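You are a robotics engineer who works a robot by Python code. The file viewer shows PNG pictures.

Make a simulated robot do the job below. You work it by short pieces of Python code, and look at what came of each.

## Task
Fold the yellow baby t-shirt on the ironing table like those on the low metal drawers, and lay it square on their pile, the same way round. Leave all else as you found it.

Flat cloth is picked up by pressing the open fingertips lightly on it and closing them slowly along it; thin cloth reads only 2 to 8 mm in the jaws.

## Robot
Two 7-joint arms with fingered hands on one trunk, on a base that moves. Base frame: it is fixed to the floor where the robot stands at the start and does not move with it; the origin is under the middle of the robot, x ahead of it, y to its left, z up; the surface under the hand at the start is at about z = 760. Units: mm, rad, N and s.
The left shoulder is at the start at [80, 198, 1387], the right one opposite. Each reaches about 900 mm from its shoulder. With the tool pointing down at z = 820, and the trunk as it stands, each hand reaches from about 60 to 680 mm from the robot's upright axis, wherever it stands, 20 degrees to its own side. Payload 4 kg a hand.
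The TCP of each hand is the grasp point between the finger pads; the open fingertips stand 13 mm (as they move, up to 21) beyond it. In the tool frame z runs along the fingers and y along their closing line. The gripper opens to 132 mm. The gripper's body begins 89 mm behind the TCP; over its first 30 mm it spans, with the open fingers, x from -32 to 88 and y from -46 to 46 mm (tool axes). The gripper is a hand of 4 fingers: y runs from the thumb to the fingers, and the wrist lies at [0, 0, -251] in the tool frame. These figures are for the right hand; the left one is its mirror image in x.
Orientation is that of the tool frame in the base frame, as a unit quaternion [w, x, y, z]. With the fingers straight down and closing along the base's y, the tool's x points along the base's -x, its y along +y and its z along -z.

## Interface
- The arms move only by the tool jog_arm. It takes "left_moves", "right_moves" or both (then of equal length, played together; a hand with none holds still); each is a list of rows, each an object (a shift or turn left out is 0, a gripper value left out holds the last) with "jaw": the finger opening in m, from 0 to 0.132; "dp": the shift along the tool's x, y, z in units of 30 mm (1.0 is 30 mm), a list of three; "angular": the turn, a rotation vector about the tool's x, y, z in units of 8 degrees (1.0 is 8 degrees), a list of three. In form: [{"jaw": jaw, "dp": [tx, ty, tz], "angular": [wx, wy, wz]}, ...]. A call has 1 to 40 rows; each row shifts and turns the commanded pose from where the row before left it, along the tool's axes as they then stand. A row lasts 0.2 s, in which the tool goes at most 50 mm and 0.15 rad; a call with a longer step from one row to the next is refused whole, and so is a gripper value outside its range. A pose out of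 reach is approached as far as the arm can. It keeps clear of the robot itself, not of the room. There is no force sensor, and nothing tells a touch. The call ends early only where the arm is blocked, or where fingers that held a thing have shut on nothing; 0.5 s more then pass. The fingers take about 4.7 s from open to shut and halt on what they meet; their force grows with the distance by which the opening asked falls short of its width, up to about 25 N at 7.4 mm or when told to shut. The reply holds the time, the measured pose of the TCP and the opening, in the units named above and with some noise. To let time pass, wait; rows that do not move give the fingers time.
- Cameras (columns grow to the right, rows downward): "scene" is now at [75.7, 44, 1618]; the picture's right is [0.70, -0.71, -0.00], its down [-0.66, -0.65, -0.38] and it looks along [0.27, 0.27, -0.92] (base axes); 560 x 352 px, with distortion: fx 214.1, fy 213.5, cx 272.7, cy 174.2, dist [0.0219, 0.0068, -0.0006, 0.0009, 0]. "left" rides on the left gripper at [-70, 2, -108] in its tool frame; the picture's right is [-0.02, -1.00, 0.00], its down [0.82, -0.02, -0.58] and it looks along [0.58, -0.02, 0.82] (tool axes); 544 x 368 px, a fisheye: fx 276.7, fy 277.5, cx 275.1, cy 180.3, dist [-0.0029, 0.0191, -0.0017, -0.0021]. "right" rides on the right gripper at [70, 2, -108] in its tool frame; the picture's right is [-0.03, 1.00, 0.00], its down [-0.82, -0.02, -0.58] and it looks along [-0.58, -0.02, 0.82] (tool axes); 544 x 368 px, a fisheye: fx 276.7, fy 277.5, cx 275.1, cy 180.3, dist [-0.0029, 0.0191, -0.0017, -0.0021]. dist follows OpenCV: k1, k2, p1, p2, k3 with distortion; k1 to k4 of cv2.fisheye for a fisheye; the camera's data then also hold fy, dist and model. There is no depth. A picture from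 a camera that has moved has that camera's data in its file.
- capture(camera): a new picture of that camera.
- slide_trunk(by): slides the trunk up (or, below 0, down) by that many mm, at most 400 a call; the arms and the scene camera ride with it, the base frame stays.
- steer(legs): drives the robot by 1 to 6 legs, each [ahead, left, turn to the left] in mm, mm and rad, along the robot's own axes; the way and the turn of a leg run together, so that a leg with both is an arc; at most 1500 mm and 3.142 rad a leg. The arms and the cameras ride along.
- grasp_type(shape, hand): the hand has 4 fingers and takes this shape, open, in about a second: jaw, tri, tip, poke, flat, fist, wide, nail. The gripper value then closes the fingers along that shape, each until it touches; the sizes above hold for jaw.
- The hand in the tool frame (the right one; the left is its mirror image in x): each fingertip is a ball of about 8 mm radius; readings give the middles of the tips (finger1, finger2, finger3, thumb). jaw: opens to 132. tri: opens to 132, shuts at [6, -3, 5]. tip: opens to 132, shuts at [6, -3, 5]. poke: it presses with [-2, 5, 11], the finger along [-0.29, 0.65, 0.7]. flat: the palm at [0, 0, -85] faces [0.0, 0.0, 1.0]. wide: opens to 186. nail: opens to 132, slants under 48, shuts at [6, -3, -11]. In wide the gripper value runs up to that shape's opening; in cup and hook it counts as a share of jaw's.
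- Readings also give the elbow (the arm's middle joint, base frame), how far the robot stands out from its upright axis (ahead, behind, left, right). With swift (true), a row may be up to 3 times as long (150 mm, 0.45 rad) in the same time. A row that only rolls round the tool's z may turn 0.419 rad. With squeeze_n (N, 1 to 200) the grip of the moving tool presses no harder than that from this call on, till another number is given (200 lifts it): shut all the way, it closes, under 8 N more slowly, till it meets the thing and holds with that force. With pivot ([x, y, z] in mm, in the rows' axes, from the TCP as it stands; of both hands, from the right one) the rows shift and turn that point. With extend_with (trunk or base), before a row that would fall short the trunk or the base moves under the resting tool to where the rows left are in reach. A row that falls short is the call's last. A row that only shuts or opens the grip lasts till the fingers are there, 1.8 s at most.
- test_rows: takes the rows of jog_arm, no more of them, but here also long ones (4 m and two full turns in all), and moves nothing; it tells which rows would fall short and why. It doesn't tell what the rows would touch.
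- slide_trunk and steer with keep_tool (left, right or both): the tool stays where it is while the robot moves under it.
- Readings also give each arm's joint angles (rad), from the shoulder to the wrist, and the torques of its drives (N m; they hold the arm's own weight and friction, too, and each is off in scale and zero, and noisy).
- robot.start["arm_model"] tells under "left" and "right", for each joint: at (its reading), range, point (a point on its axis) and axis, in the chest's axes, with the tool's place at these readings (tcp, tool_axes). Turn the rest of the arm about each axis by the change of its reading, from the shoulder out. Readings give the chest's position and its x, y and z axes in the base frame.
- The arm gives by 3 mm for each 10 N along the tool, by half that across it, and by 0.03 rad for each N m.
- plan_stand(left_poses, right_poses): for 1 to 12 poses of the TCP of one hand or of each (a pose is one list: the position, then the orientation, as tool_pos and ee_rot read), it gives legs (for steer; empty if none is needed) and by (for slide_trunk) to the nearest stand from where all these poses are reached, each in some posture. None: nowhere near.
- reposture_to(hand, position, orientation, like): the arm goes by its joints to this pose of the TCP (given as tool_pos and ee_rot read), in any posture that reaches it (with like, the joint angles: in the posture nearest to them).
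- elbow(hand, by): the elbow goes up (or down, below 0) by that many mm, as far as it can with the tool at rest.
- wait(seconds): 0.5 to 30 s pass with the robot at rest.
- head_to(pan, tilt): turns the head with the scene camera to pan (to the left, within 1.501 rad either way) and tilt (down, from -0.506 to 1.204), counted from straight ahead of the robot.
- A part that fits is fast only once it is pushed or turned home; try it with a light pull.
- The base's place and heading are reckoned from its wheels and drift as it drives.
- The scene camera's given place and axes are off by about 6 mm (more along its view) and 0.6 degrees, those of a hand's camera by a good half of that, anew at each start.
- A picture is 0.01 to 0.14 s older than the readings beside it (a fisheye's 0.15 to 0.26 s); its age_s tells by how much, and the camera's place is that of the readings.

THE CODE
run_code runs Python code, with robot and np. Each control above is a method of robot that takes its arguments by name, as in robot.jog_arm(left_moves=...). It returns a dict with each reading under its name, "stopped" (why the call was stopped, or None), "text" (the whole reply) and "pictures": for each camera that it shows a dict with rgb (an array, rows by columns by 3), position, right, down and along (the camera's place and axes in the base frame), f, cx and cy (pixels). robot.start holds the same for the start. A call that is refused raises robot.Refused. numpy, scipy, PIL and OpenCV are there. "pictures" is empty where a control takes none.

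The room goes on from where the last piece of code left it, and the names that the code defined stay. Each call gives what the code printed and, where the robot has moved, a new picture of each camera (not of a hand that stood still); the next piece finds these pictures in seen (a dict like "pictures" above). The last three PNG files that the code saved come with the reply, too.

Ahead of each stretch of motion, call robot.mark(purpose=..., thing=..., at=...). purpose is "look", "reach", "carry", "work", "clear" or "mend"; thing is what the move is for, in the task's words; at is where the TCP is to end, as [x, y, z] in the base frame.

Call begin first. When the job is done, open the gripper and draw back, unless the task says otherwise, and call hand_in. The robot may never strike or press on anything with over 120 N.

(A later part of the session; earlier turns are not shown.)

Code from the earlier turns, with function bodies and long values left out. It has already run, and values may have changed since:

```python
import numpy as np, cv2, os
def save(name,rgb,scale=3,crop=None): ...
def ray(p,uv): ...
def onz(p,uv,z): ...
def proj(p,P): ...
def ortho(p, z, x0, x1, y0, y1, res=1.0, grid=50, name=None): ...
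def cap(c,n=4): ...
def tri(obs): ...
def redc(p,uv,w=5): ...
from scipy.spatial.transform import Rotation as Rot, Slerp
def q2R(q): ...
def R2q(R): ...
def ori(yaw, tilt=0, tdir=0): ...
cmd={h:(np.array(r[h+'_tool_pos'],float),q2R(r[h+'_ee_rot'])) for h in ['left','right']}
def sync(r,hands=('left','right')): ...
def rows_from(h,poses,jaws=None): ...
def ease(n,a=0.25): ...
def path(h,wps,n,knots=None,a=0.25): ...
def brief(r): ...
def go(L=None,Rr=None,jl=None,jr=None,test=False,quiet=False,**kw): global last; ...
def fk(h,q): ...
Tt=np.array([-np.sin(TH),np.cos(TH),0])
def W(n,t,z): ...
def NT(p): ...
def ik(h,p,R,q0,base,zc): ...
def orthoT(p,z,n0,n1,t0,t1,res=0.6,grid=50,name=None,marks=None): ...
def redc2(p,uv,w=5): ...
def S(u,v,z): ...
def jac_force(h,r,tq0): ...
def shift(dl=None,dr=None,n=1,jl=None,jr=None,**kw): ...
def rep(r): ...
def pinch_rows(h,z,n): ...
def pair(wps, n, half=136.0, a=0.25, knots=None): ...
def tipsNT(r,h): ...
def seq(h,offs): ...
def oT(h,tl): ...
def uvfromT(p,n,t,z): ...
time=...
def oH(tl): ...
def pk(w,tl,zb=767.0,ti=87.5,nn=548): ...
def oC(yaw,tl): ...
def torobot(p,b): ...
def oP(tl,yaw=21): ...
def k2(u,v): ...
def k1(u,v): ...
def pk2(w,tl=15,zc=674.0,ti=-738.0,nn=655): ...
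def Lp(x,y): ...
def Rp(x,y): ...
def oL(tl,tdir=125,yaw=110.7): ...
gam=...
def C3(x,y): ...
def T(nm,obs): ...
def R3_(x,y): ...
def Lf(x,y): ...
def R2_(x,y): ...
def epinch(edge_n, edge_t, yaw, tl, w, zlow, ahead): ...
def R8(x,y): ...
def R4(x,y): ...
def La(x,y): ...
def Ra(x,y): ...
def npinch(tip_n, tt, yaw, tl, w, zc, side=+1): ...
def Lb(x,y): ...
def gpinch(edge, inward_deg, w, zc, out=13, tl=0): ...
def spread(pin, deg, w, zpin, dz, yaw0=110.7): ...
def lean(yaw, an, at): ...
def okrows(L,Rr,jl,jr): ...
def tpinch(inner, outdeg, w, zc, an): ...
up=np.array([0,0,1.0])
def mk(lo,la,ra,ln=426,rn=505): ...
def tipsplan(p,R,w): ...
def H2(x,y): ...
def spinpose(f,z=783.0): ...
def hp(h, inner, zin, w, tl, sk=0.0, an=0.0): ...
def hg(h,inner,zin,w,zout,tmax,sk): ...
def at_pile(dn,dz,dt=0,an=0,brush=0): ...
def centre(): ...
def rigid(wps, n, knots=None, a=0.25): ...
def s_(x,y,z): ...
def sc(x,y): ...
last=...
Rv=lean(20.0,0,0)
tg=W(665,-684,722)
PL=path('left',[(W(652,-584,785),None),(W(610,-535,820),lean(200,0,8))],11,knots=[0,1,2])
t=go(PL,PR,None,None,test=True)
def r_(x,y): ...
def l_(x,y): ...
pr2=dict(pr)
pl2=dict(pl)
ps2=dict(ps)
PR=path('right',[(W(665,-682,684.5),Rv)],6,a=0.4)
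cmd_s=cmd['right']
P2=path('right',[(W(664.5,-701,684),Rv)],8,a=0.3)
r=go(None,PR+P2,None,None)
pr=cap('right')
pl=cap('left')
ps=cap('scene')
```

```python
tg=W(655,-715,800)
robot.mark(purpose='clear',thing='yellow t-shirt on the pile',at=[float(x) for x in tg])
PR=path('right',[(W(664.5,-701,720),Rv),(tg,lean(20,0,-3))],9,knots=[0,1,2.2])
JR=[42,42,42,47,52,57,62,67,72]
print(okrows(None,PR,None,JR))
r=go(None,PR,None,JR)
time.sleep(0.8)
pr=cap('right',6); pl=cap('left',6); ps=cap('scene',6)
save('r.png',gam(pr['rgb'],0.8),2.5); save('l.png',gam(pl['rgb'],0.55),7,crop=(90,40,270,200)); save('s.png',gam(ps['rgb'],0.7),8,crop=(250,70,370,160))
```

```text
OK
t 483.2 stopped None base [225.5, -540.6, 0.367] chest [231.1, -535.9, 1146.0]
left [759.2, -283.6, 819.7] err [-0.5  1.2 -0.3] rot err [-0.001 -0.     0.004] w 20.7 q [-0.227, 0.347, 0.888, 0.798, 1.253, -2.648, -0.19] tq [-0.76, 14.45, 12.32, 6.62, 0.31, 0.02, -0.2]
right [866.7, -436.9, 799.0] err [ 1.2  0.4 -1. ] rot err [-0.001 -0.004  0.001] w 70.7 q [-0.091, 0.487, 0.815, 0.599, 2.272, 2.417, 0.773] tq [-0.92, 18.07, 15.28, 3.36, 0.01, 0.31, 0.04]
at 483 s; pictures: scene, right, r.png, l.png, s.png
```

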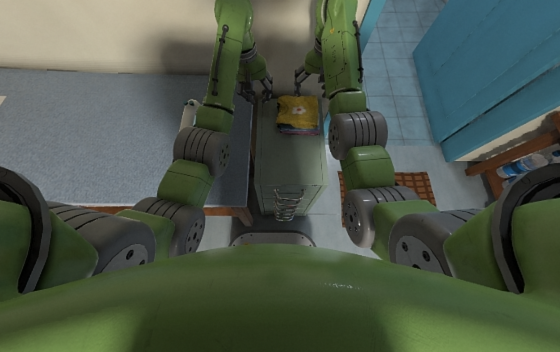

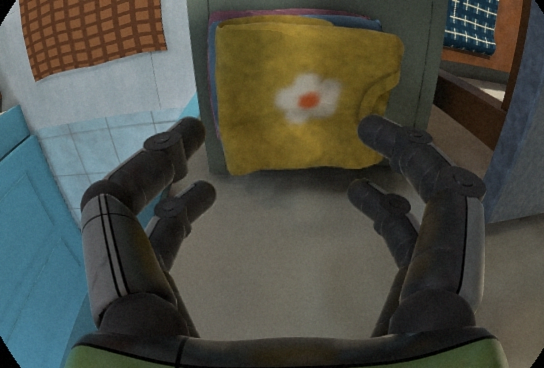

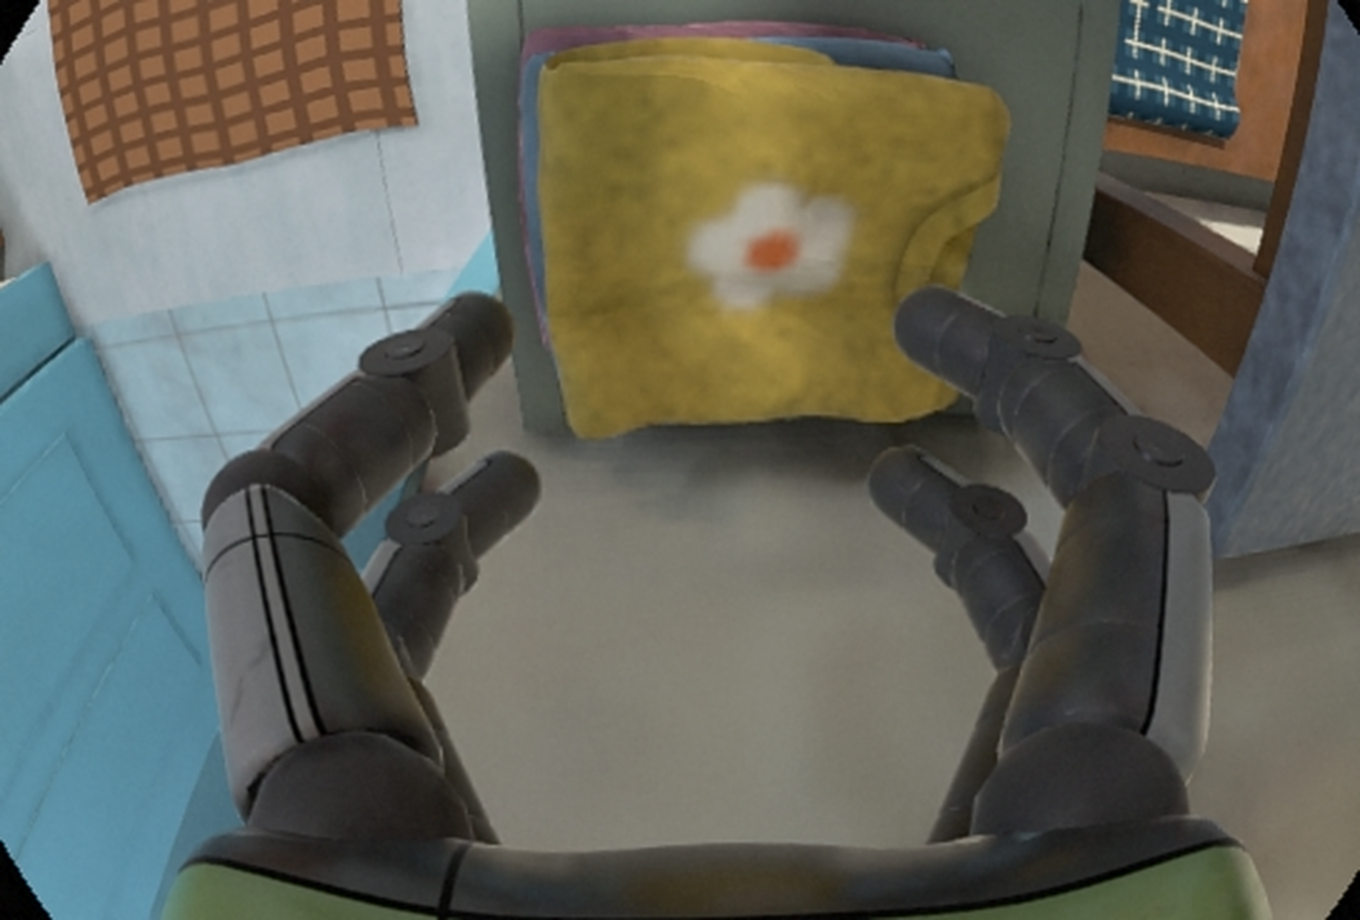

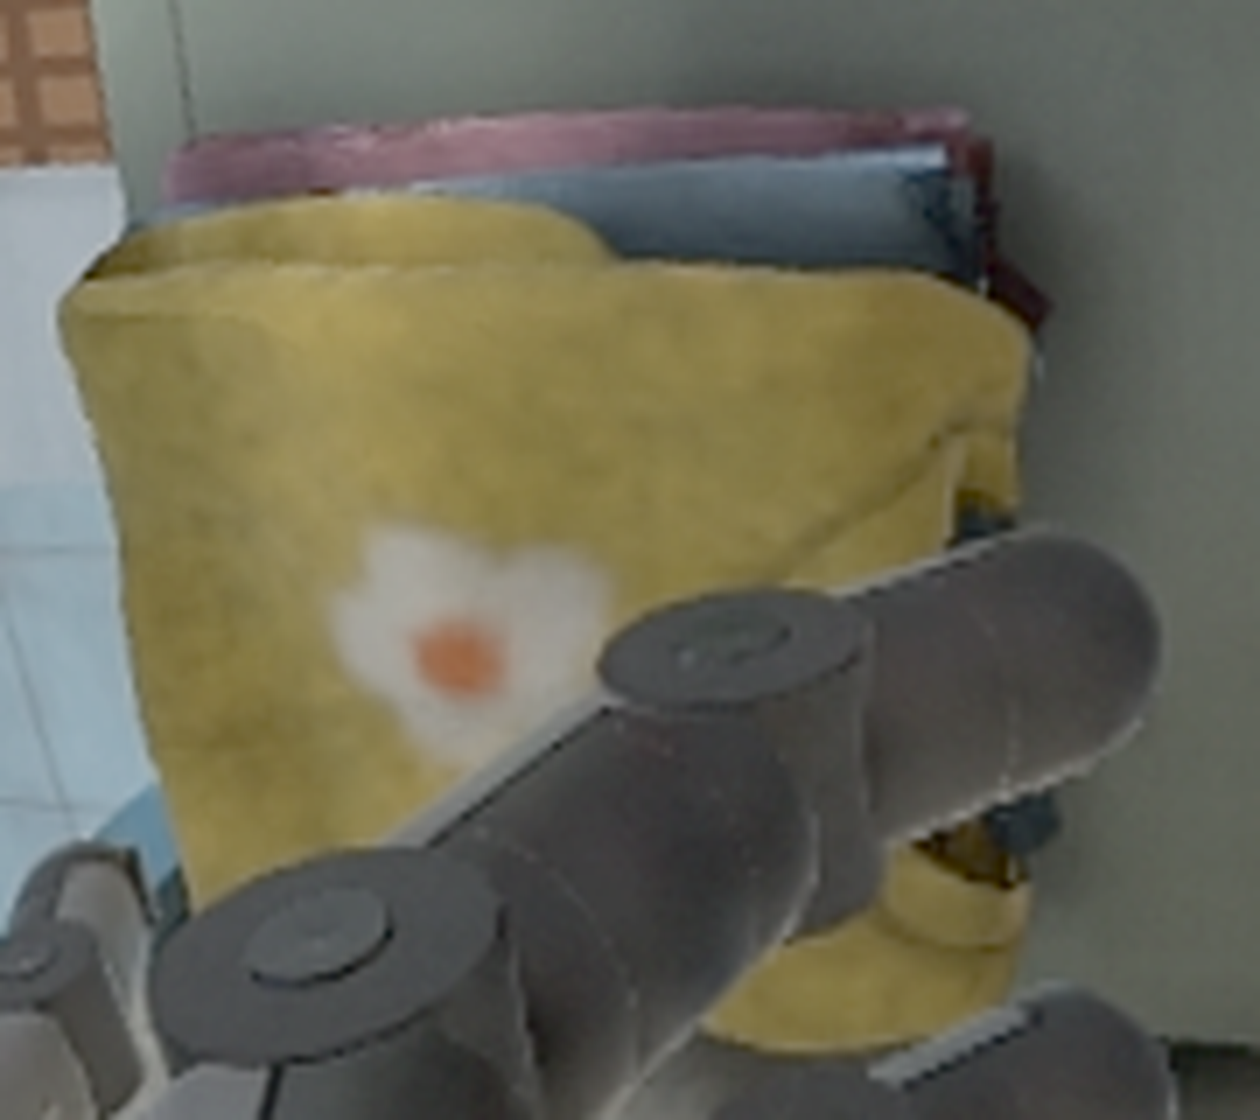

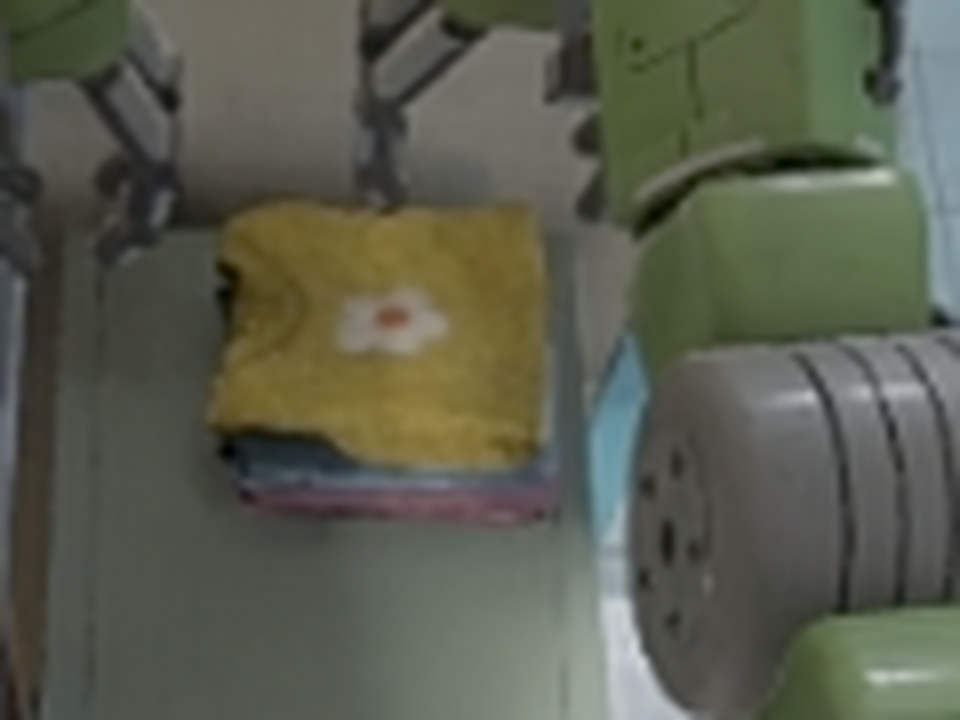

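```python
def r_(x,y): return (pr,(x/2.5-0.3,y/2.5-0.3))
def l7(x,y): return (pl,(90+x/7-0.43,40+y/7-0.43))
def s8(x,y): return (ps,(250+x/8-0.44,70+y/8-0.44))
T('flower',[r_(771,251),l7(460,658)])
T('near fold corner top',[r_(547,68),l7(68,300)])
T('bottom edge vanish',[r_(834,62),l7(615,255)])
T('near shoulder',[r_(1003,98),l7(1010,325)])
T('near collar tip',[r_(996,208),l7(1016,510)])
T('collar band corner',[r_(976,228),l7(950,500)])
T('blue near shoulder',[r_(948,50),l7(942,153)])
T('pink near fold corner',[r_(530,33),l7(178,152)])
T('pink near shoulder',[r_(922,40),l7(963,115)])
pr2=dict(pr); pr2['rgb']=gam(pr['rgb'],0.7); pl2=dict(pl); pl2['rgb']=gam(pl['rgb'],0.6); ps2=dict(ps); ps2['rgb']=gam(ps['rgb'],0.6)
orthoT(pr2,683,560,780,-820,-540,0.35,25,name='o.png')
orthoT(pr2,650,560,780,-820,-540,0.35,25,name='o2.png')
orthoT(ps2,683,560,780,-820,-540,0.35,25,name='o3.png')
```

```text
flower [ 662. -684.] 688 [0.0, 0.0]
near fold corner top [ 599. -752.] 686 [1.2, 1.2]
bottom edge vanish [ 603. -659.] 666 [1.8, 1.8]
near shoulder [ 612. -596.] 671 [2.6, 2.6]
near collar tip [ 647. -596.] 670 [4.1, 4.1]
collar band corner [ 650. -606.] 673 [8.7, 8.7]
blue near shoulder [ 594. -611.] 650 [0.5, 0.5]
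pink near fold corner [ 587. -765.] 636 [0.3, 0.3]
pink near shoulder [ 592. -614.] 630 [0.4, 0.4]
at 483 s; pictures: o.png, o2.png, o3.png
```

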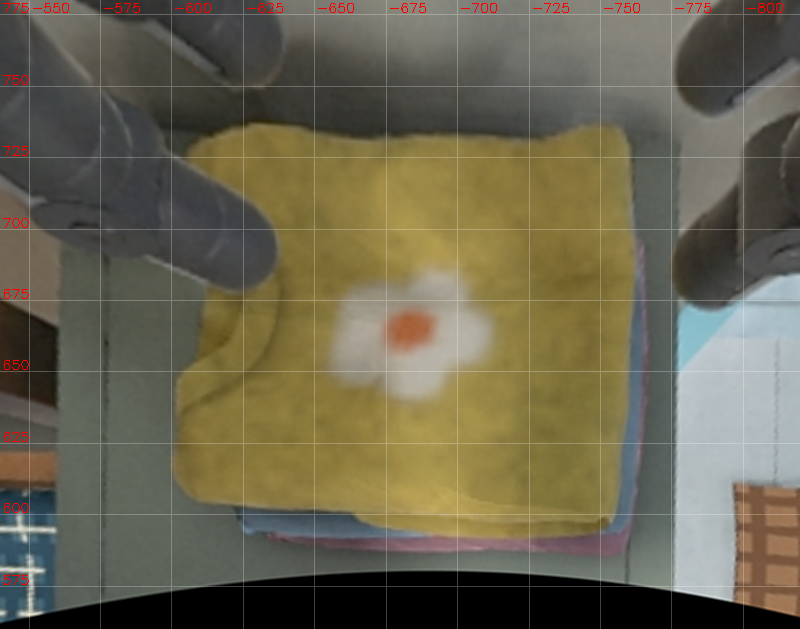

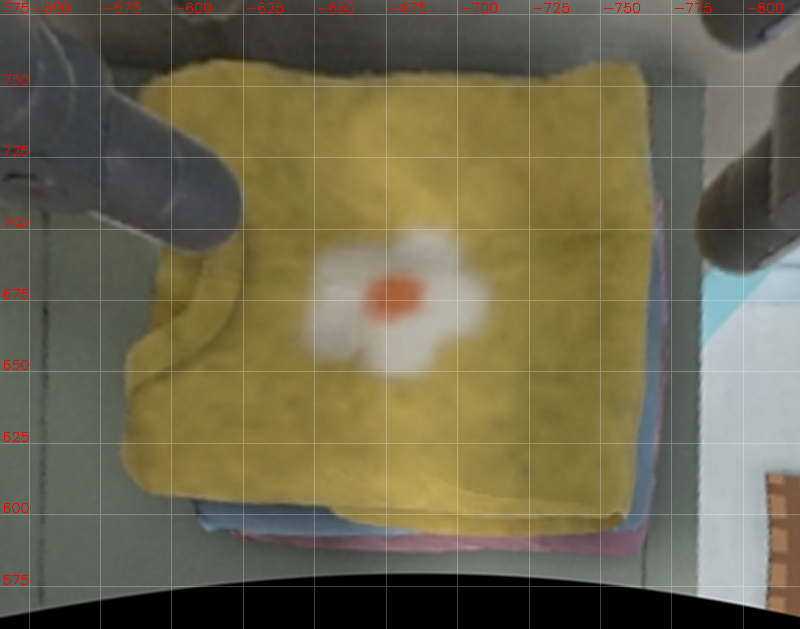

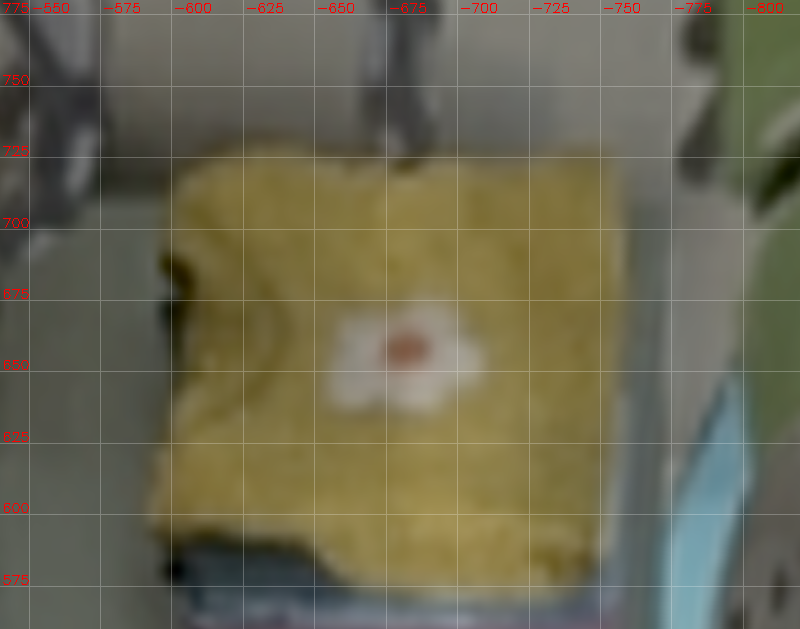

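```python
tg=W(535,-640,668); Rl=lean(20.7,-33,-3)
print(NT(last['left_elbow']),last['left_elbow'][2])
PR=path('right',[(W(580,-680,760),lean(20.4,-14,-3)),(tg,Rl)],14)
JR=[77,82,87,92,97,102,107,112,117,122,122,122,122,122]
t=go(None,PR,None,JR,test=True)
b=last['robot x, y, heading']; q,e=ik('right',tg,Rl,np.array(last['right_joint angles']),b,1146)
pts=fk('right',q)[2]; Pw=Rot.from_euler('z',b[2]).apply(pts+np.array([4,0,0]))+np.array([b[0],b[1],1146])
print(q.round(2),e,np.c_[NT(Pw),Pw[:,2]].round(0))
print(np.round(tipsplan(tg,Rl,122),0))
```

```text
[ 324.28326771 -434.68766061] 967.0
right_moves 14 max step 19.5 max turn 0.056
every row is in reach
right fingertips at the last pose, as now bent (base frame): [[700.0, -373.0, 655.0], [728.0, -363.0, 674.0], [760.0, -444.0, 670.0], [731.0, -453.0, 650.0]]
[-0.41 -0.37  0.64  1.55  2.51  1.52  1.55] 0.07391687258567947 [[ 102. -784. 1246.]
 [ 102. -784. 1146.]
 [  47. -809.  989.]
 [ 120. -776.  837.]
 [ 215. -734.  827.]
 [ 398. -652.  879.]
 [ 436. -649.  820.]]
[[ 554. -709.]
 [ 552. -571.]
 [ 524. -708.]
 [ 522. -571.]]
at 483 s; pictures: scene
```

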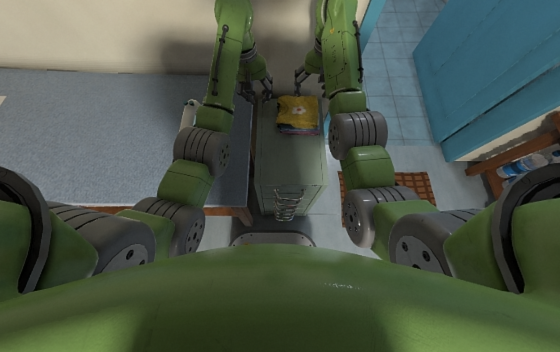

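```python
robot.mark(purpose='look',thing='hem under the folded yellow t-shirt on the pile',at=[float(x) for x in tg])
r=go(None,PR,None,JR)
time.sleep(0.8)
pr_top=pr
pr=cap('right',8)
print(NT(pr['position']),pr['position'][2])
save('r.png',gam(pr['rgb'],0.7),2.5)
save('r2.png',gam(pr['rgb'],0.55),5,crop=(130,110,400,260))
```

```text
t 486.4 stopped None base [225.5, -540.6, 0.367] chest [229.9, -536.1, 1146.0]
left [758.9, -283.5, 819.7] err [-0.8  1.3 -0.3] rot err [-0.001 -0.     0.004] w 20.7 q [-0.227, 0.353, 0.881, 0.796, 1.251, -2.646, -0.194] tq [-0.6, 14.95, 12.07, 6.85, 0.29, 0.07, -0.23]
right [726.8, -410.1, 667.0] err [ 0.1 -0.5 -1. ] rot err [-0.003  0.003 -0.001] w 122.1 q [-0.405, -0.386, 0.646, 1.562, 2.519, 1.515, 1.545] tq [-0.31, 5.89, 12.19, 4.04, -0.05, -0.16, -0.03]
[ 418.42909079 -645.25951057] 718.5
at 486 s; pictures: scene, right, r.png, r2.png
```

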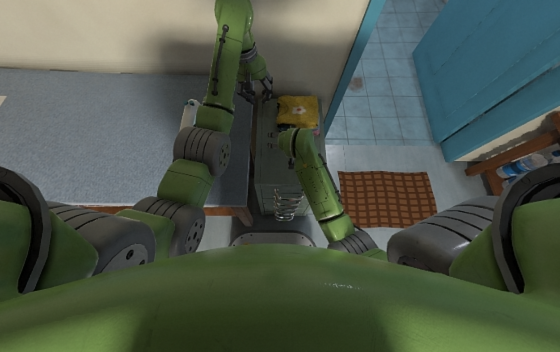

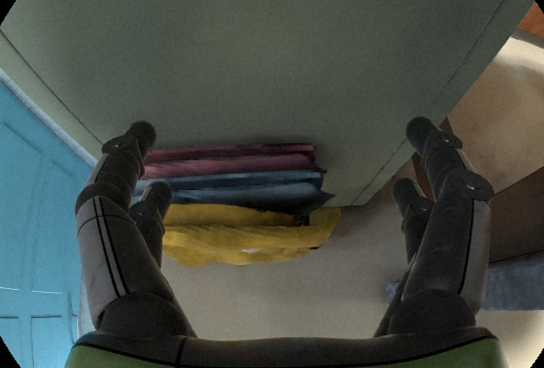

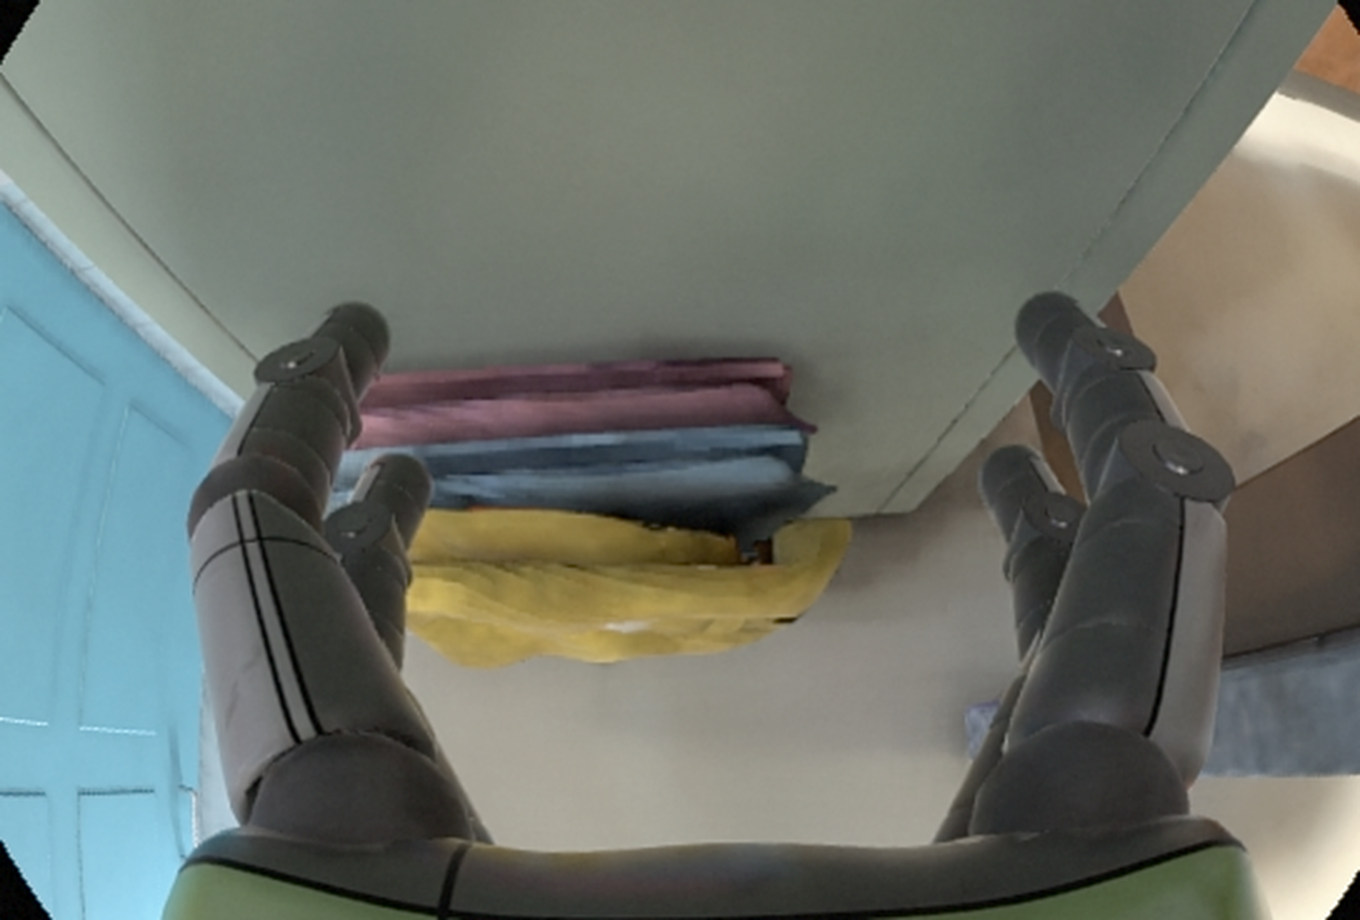

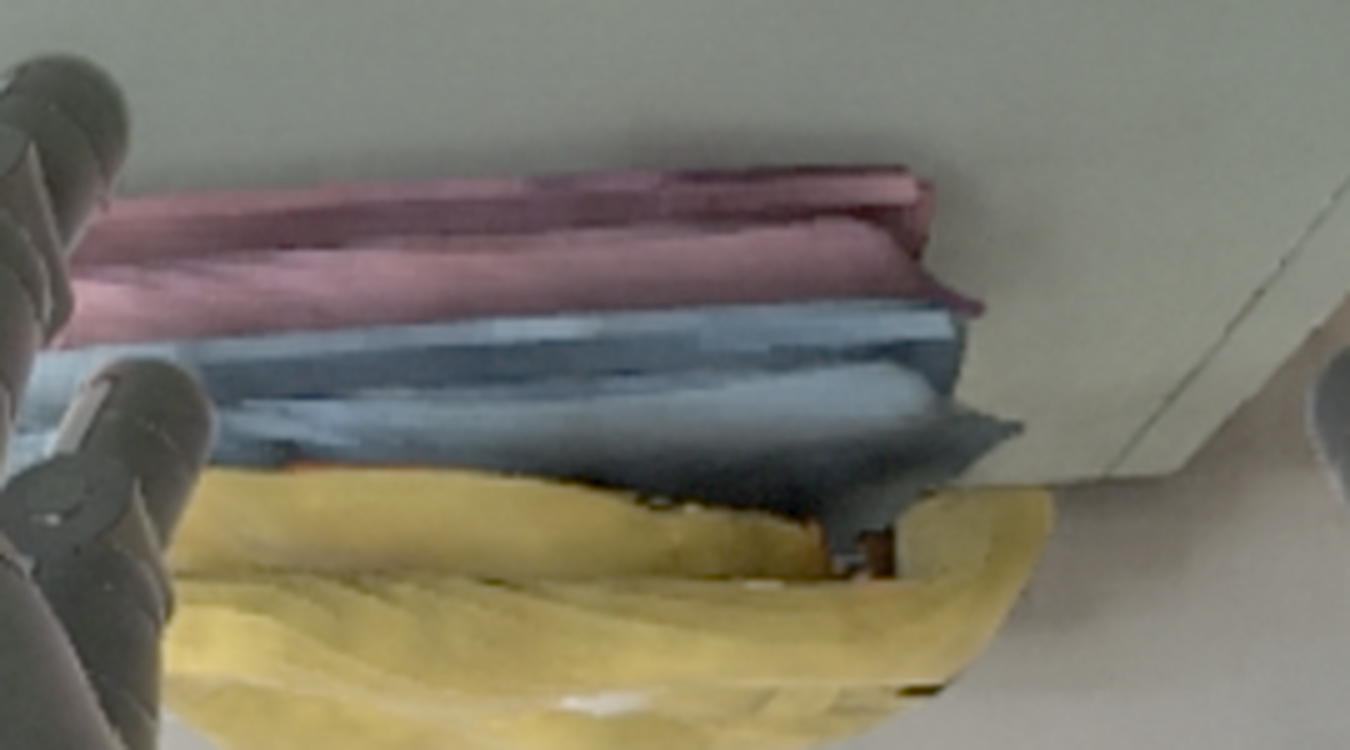

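```python
def rz(x,y,z): return NT(np.array(onz(pr,(x/2.5-0.3,y/2.5-0.3),z)).reshape(-1)).round(0)
for z in (656,659,662): print(z,'hem corner',rz(735,537,z),'edge',rz(640,524,z),rz(560,509,z),rz(450,509,z))
def rn(x,y,n):
    c=np.array(pr['position']); a=np.array(onz(pr,(x/2.5-0.3,y/2.5-0.3),600)).reshape(-1); d=a-c
    P=c+d*(n-NT(c)[0])/NT(d)[0]; return NT(P).round(0),P[2].round(0)
print('pink bottom',rn(600,365,588),'blue bottom',rn(600,436,592),'blue hem end',rn(802,435,593),'blue top edge',rn(600,478,596),'yellow bottom',rn(520,509,594),'yellow mid',rn(520,562,598),'yellow top edge',rn(520,595,602))
print('shoulder low',rn(848,522,615),'shoulder',rn(815,590,608),'flower',rn(628,627,655),'far top',rn(610,661,715),'far fold corner',rn(490,666,728))
im=np.rot90(gam(pr['rgb'],0.55)[130:275,135:360],2)
save('r2.png',im,6)
```

```text
656 hem corner [ 658. -626.] edge [ 634. -659.] [ 613. -681.] [ 608. -714.]
659 hem corner [ 647. -627.] edge [ 624. -658.] [ 604. -679.] [ 599. -711.]
662 hem corner [ 635. -628.] edge [ 613. -657.] [ 595. -678.] [ 590. -708.]
pink bottom (array([ 588., -665.]), np.float64(623.0)) blue bottom (array([ 592., -666.]), np.float64(643.0)) blue hem end (array([ 593., -610.]), np.float64(645.0)) blue top edge (array([ 596., -667.]), np.float64(653.0)) yellow bottom (array([ 594., -689.]), np.float64(662.0)) yellow mid (array([ 598., -690.]), np.float64(675.0)) yellow top edge (array([ 602., -691.]), np.float64(684.0))
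shoulder low (array([ 615., -595.]), np.float64(665.0)) shoulder (array([ 608., -609.]), np.float64(686.0)) flower (array([ 655., -666.]), np.float64(686.0)) far top (array([ 715., -679.]), np.float64(693.0)) far fold corner (array([ 728., -736.]), np.float64(693.0))
at 486 s; pictures: r2.png
```

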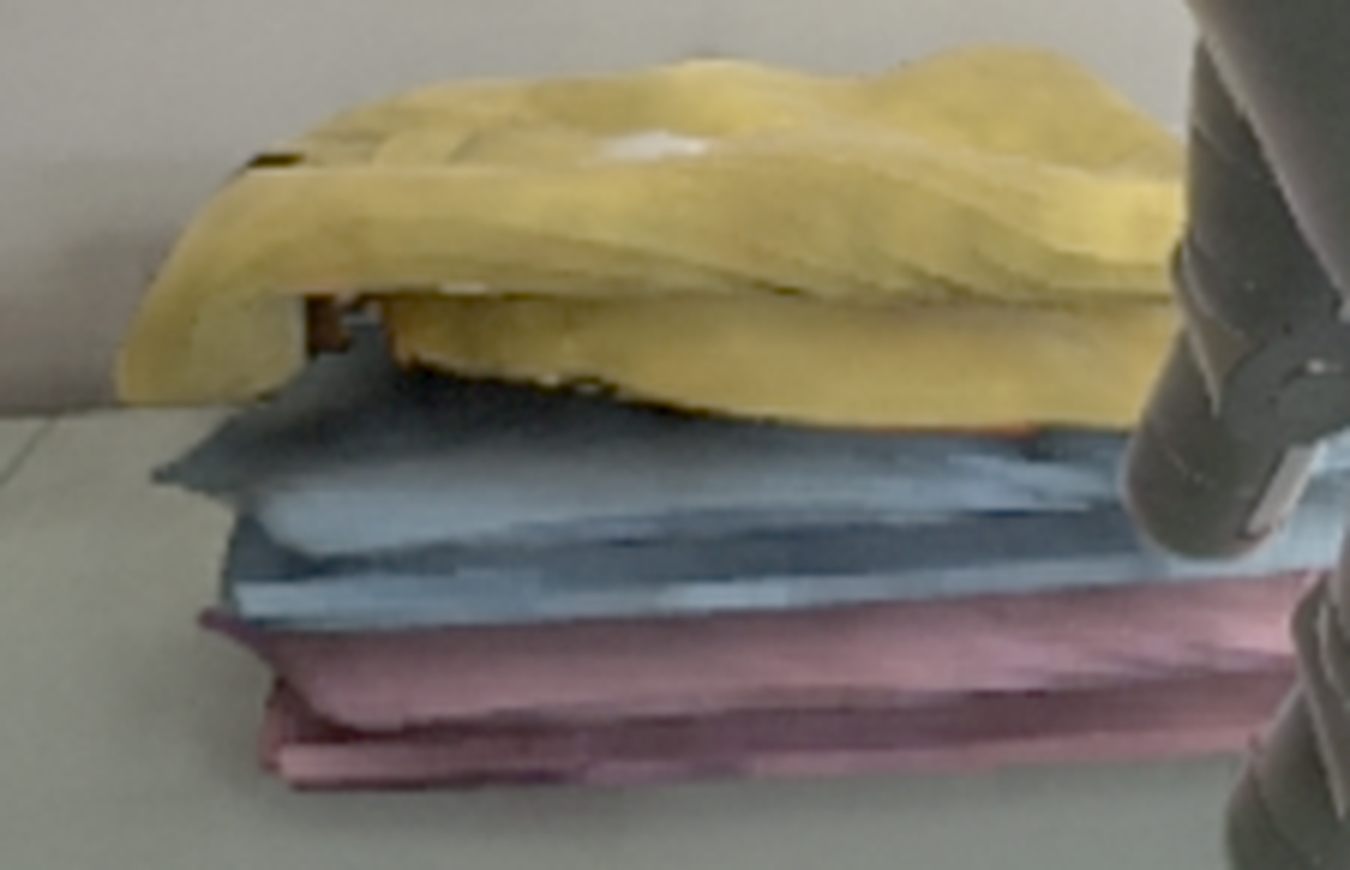

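```python
def two(to,zo,ti,zi,nn=664.5,sk=-0.5):
    sep=np.hypot(ti-to,zi-zo); tl=np.degrees(np.arctan2(zi-zo,ti-to)); w=sep-16
    return hp('right',(nn,ti),zi,w,tl,sk),w,tl
g0,w0,tl0=two(-782,651,-674,681.5); g1,w1,tl1=two(-779,651,-696,681.5)
print(w0,tl0,w1,tl1)
robot.mark(purpose='mend',thing='top half of the yellow t-shirt, about 20 mm ahead of its hem',at=[float(x) for x in g1[0]])
PR=path('right',[(W(550,-675,735),lean(20.5,-22,-7)),(W(640,-728,745),lean(20.3,-4,-14)),(g0[0]+up*38-Tt*3,g0[1]),g0],20,knots=[0,1,2.2,3,4.2])
JR=[117,112,107,102,w0]+[w0]*15
t=go(None,PR+[g1],None,JR+[w1],test=True)
for p,R in PR[::2]:
    tp=np.array([p+R.apply([sx*18,sy*(w0/2+8),5]) for sx in (-1,1) for sy in (-1,1)]); print(np.c_[NT(tp),tp[:,2]].round(0).tolist())
```

```text
96.22410614480296 15.770072765410735 72.4265231703701 20.176859627111337
right_moves 21 max step 28.8 max turn 0.077
every row is in reach
right fingertips at the last pose, as now bent (base frame): [[843.0, -400.0, 688.0], [877.0, -388.0, 689.0], [922.0, -509.0, 640.0], [888.0, -522.0, 641.0]]
[[553.0, -697.0, 675.0], [552.0, -585.0, 680.0], [523.0, -697.0, 655.0], [521.0, -585.0, 661.0]]
[[554.0, -706.0, 696.0], [552.0, -594.0, 704.0], [522.0, -705.0, 678.0], [520.0, -593.0, 686.0]]
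[[562.0, -722.0, 724.0], [560.0, -611.0, 736.0], [530.0, -721.0, 709.0], [528.0, -610.0, 721.0]]
[[586.0, -743.0, 731.0], [584.0, -632.0, 748.0], [552.0, -742.0, 720.0], [549.0, -631.0, 737.0]]
[[634.0, -770.0, 731.0], [633.0, -660.0, 754.0], [599.0, -769.0, 725.0], [597.0, -660.0, 748.0]]
[[665.0, -784.0, 724.0], [665.0, -675.0, 752.0], [629.0, -783.0, 722.0], [629.0, -674.0, 750.0]]
[[681.0, -785.0, 693.0], [682.0, -677.0, 723.0], [645.0, -785.0, 693.0], [646.0, -677.0, 723.0]]
[[682.0, -784.0, 673.0], [683.0, -676.0, 703.0], [646.0, -783.0, 673.0], [647.0, -675.0, 703.0]]
[[682.0, -783.0, 659.0], [683.0, -675.0, 689.0], [646.0, -782.0, 659.0], [647.0, -674.0, 689.0]]
[[682.0, -782.0, 652.0], [683.0, -674.0, 683.0], [646.0, -782.0, 652.0], [647.0, -674.0, 683.0]]
at 486 s; pictures: scene
```

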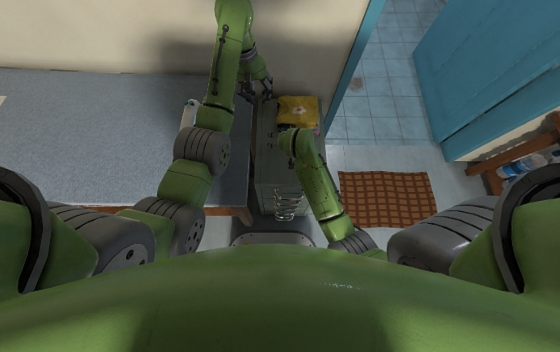

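```python
r=go(None,PR,None,JR)
print(tipsNT(r,'right').round(1))
time.sleep(0.6)
pr=cap('right'); pl=cap('left')
save('r.png',gam(pr['rgb'],0.8),2.5); save('l.png',gam(pl['rgb'],0.55),7,crop=(90,40,270,200))
```

```text
t 490.7 stopped None base [225.5, -540.6, 0.367] chest [231.1, -536.0, 1146.0]
left [759.1, -283.7, 819.6] err [-0.6  1.1 -0.4] rot err [-0.001 -0.     0.004] w 20.7 q [-0.227, 0.335, 0.929, 0.756, 1.223, -2.615, -0.222] tq [-0.57, 15.21, 11.98, 6.9, 0.28, 0.09, -0.23]
right [880.1, -447.5, 670.4] err [ 1.1  0.1 -0.7] rot err [ 0.003  0.003 -0.003] w 94.7 q [0.038, 0.59, 0.372, 0.644, 2.779, 1.963, 0.916] tq [-1.33, 17.44, 14.7, 3.35, 0.27, 0.29, 0.13]
[[ 647.9 -674.4  681.4]
 [ 684.8 -674.6  681.7]
 [ 682.6 -782.5  650.6]
 [ 646.5 -782.1  649.6]]
at 491 s; pictures: scene, right, r.png, l.png
```

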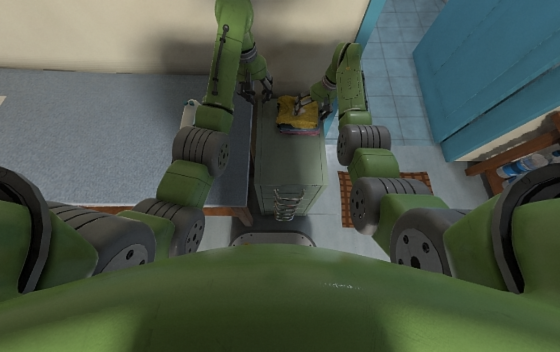

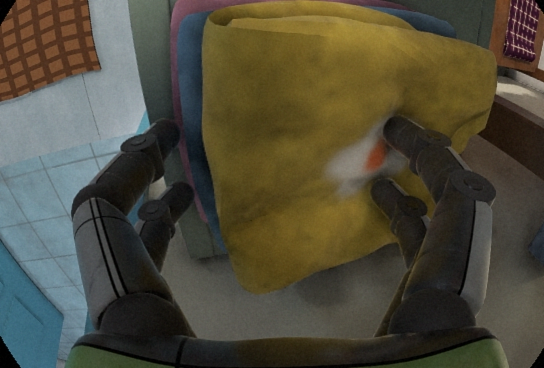

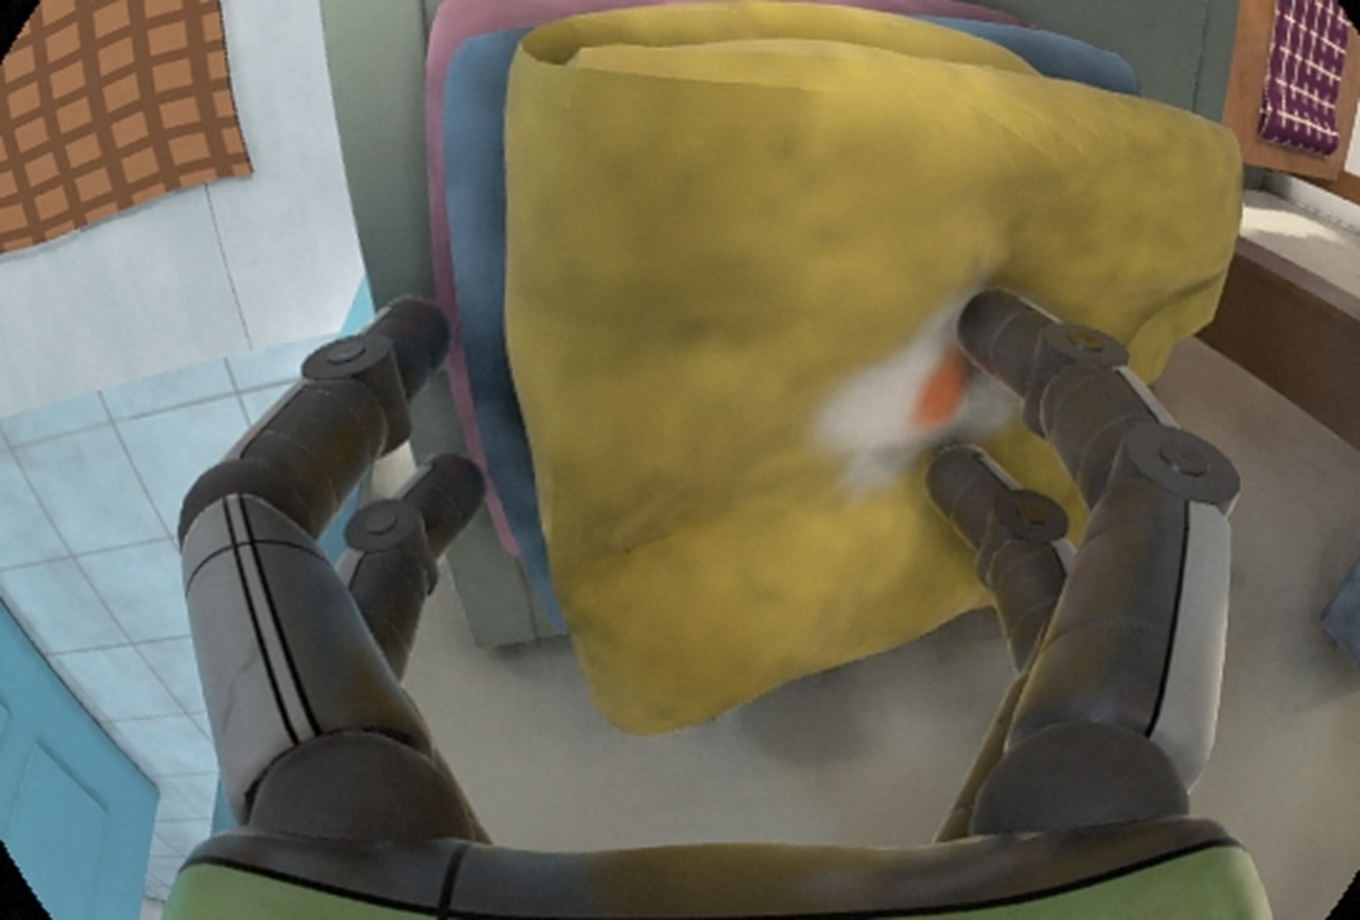

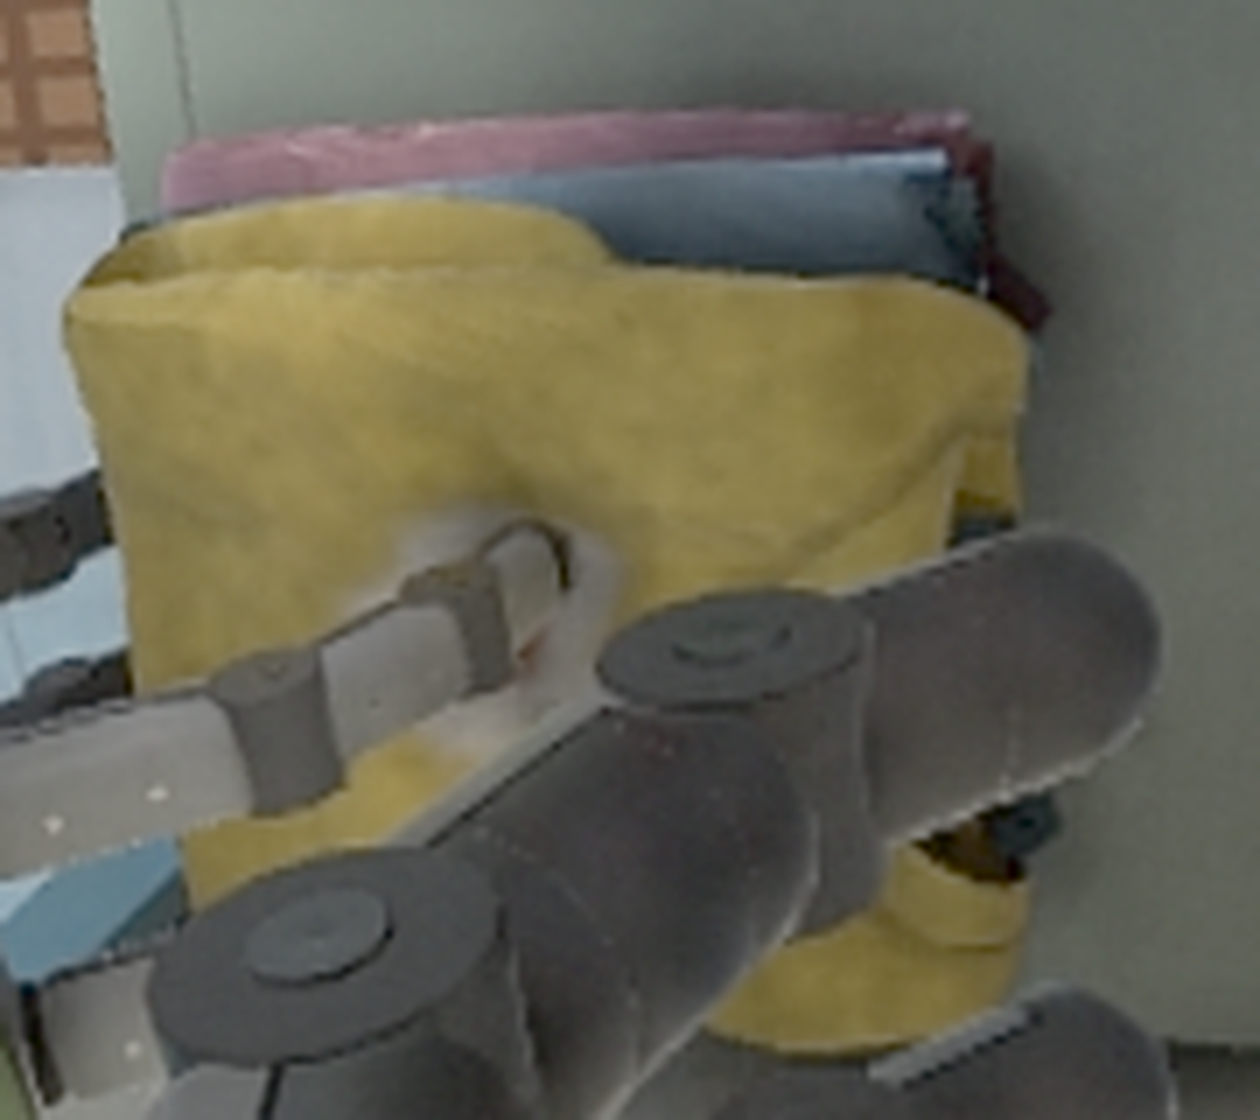

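```python
seq=[two(to,650.5,ti,680.5) for to,ti in zip([-780,-779.5,-779.5,-779.5,-779.5,-779.5],[-676,-680,-684,-688,-692,-696])]
P=[s[0] for s in seq]; J=[s[1] for s in seq]; print(np.round(J,1))
P+= [P[-1]]; J+=[J[-1]]
print(okrows(None,P,None,J))
r=go(None,P,None,J)
print(tipsNT(r,'right').round(1))
time.sleep(0.6)
pr=cap('right'); pl=cap('left'); ps=cap('scene')
save('r.png',gam(pr['rgb'],0.8),2.5); save('l.png',gam(pl['rgb'],0.55),7,crop=(90,40,270,200)); save('s.png',gam(ps['rgb'],0.7),8,crop=(250,70,370,160))
```

```text
[92.2 87.9 84.1 80.3 76.5 72.7]
OK
t 492.9 stopped None base [225.5, -540.6, 0.367] chest [230.7, -536.3, 1146.1]
left [758.9, -283.9, 819.8] err [-0.8  0.9 -0.2] rot err [-0.001 -0.     0.004] w 20.7 q [-0.227, 0.335, 0.927, 0.756, 1.222, -2.613, -0.222] tq [-0.56, 15.37, 11.89, 6.93, 0.26, 0.12, -0.25]
right [883.9, -457.6, 670.3] err [ 1.3 -0.6  0.1] rot err [ 0.    -0.002 -0.004] w 55.1 q [0.086, 0.607, 0.349, 0.628, 2.847, 1.958, 0.869] tq [-1.57, 16.47, 13.0, 2.61, 0.28, 0.38, 0.07]
[[ 646.9 -704.9  677.4]
 [ 683.6 -708.1  678.1]
 [ 683.  -770.3  654.2]
 [ 646.4 -772.3  653.3]]
at 495 s; pictures: scene, right, r.png, l.png, s.png
```

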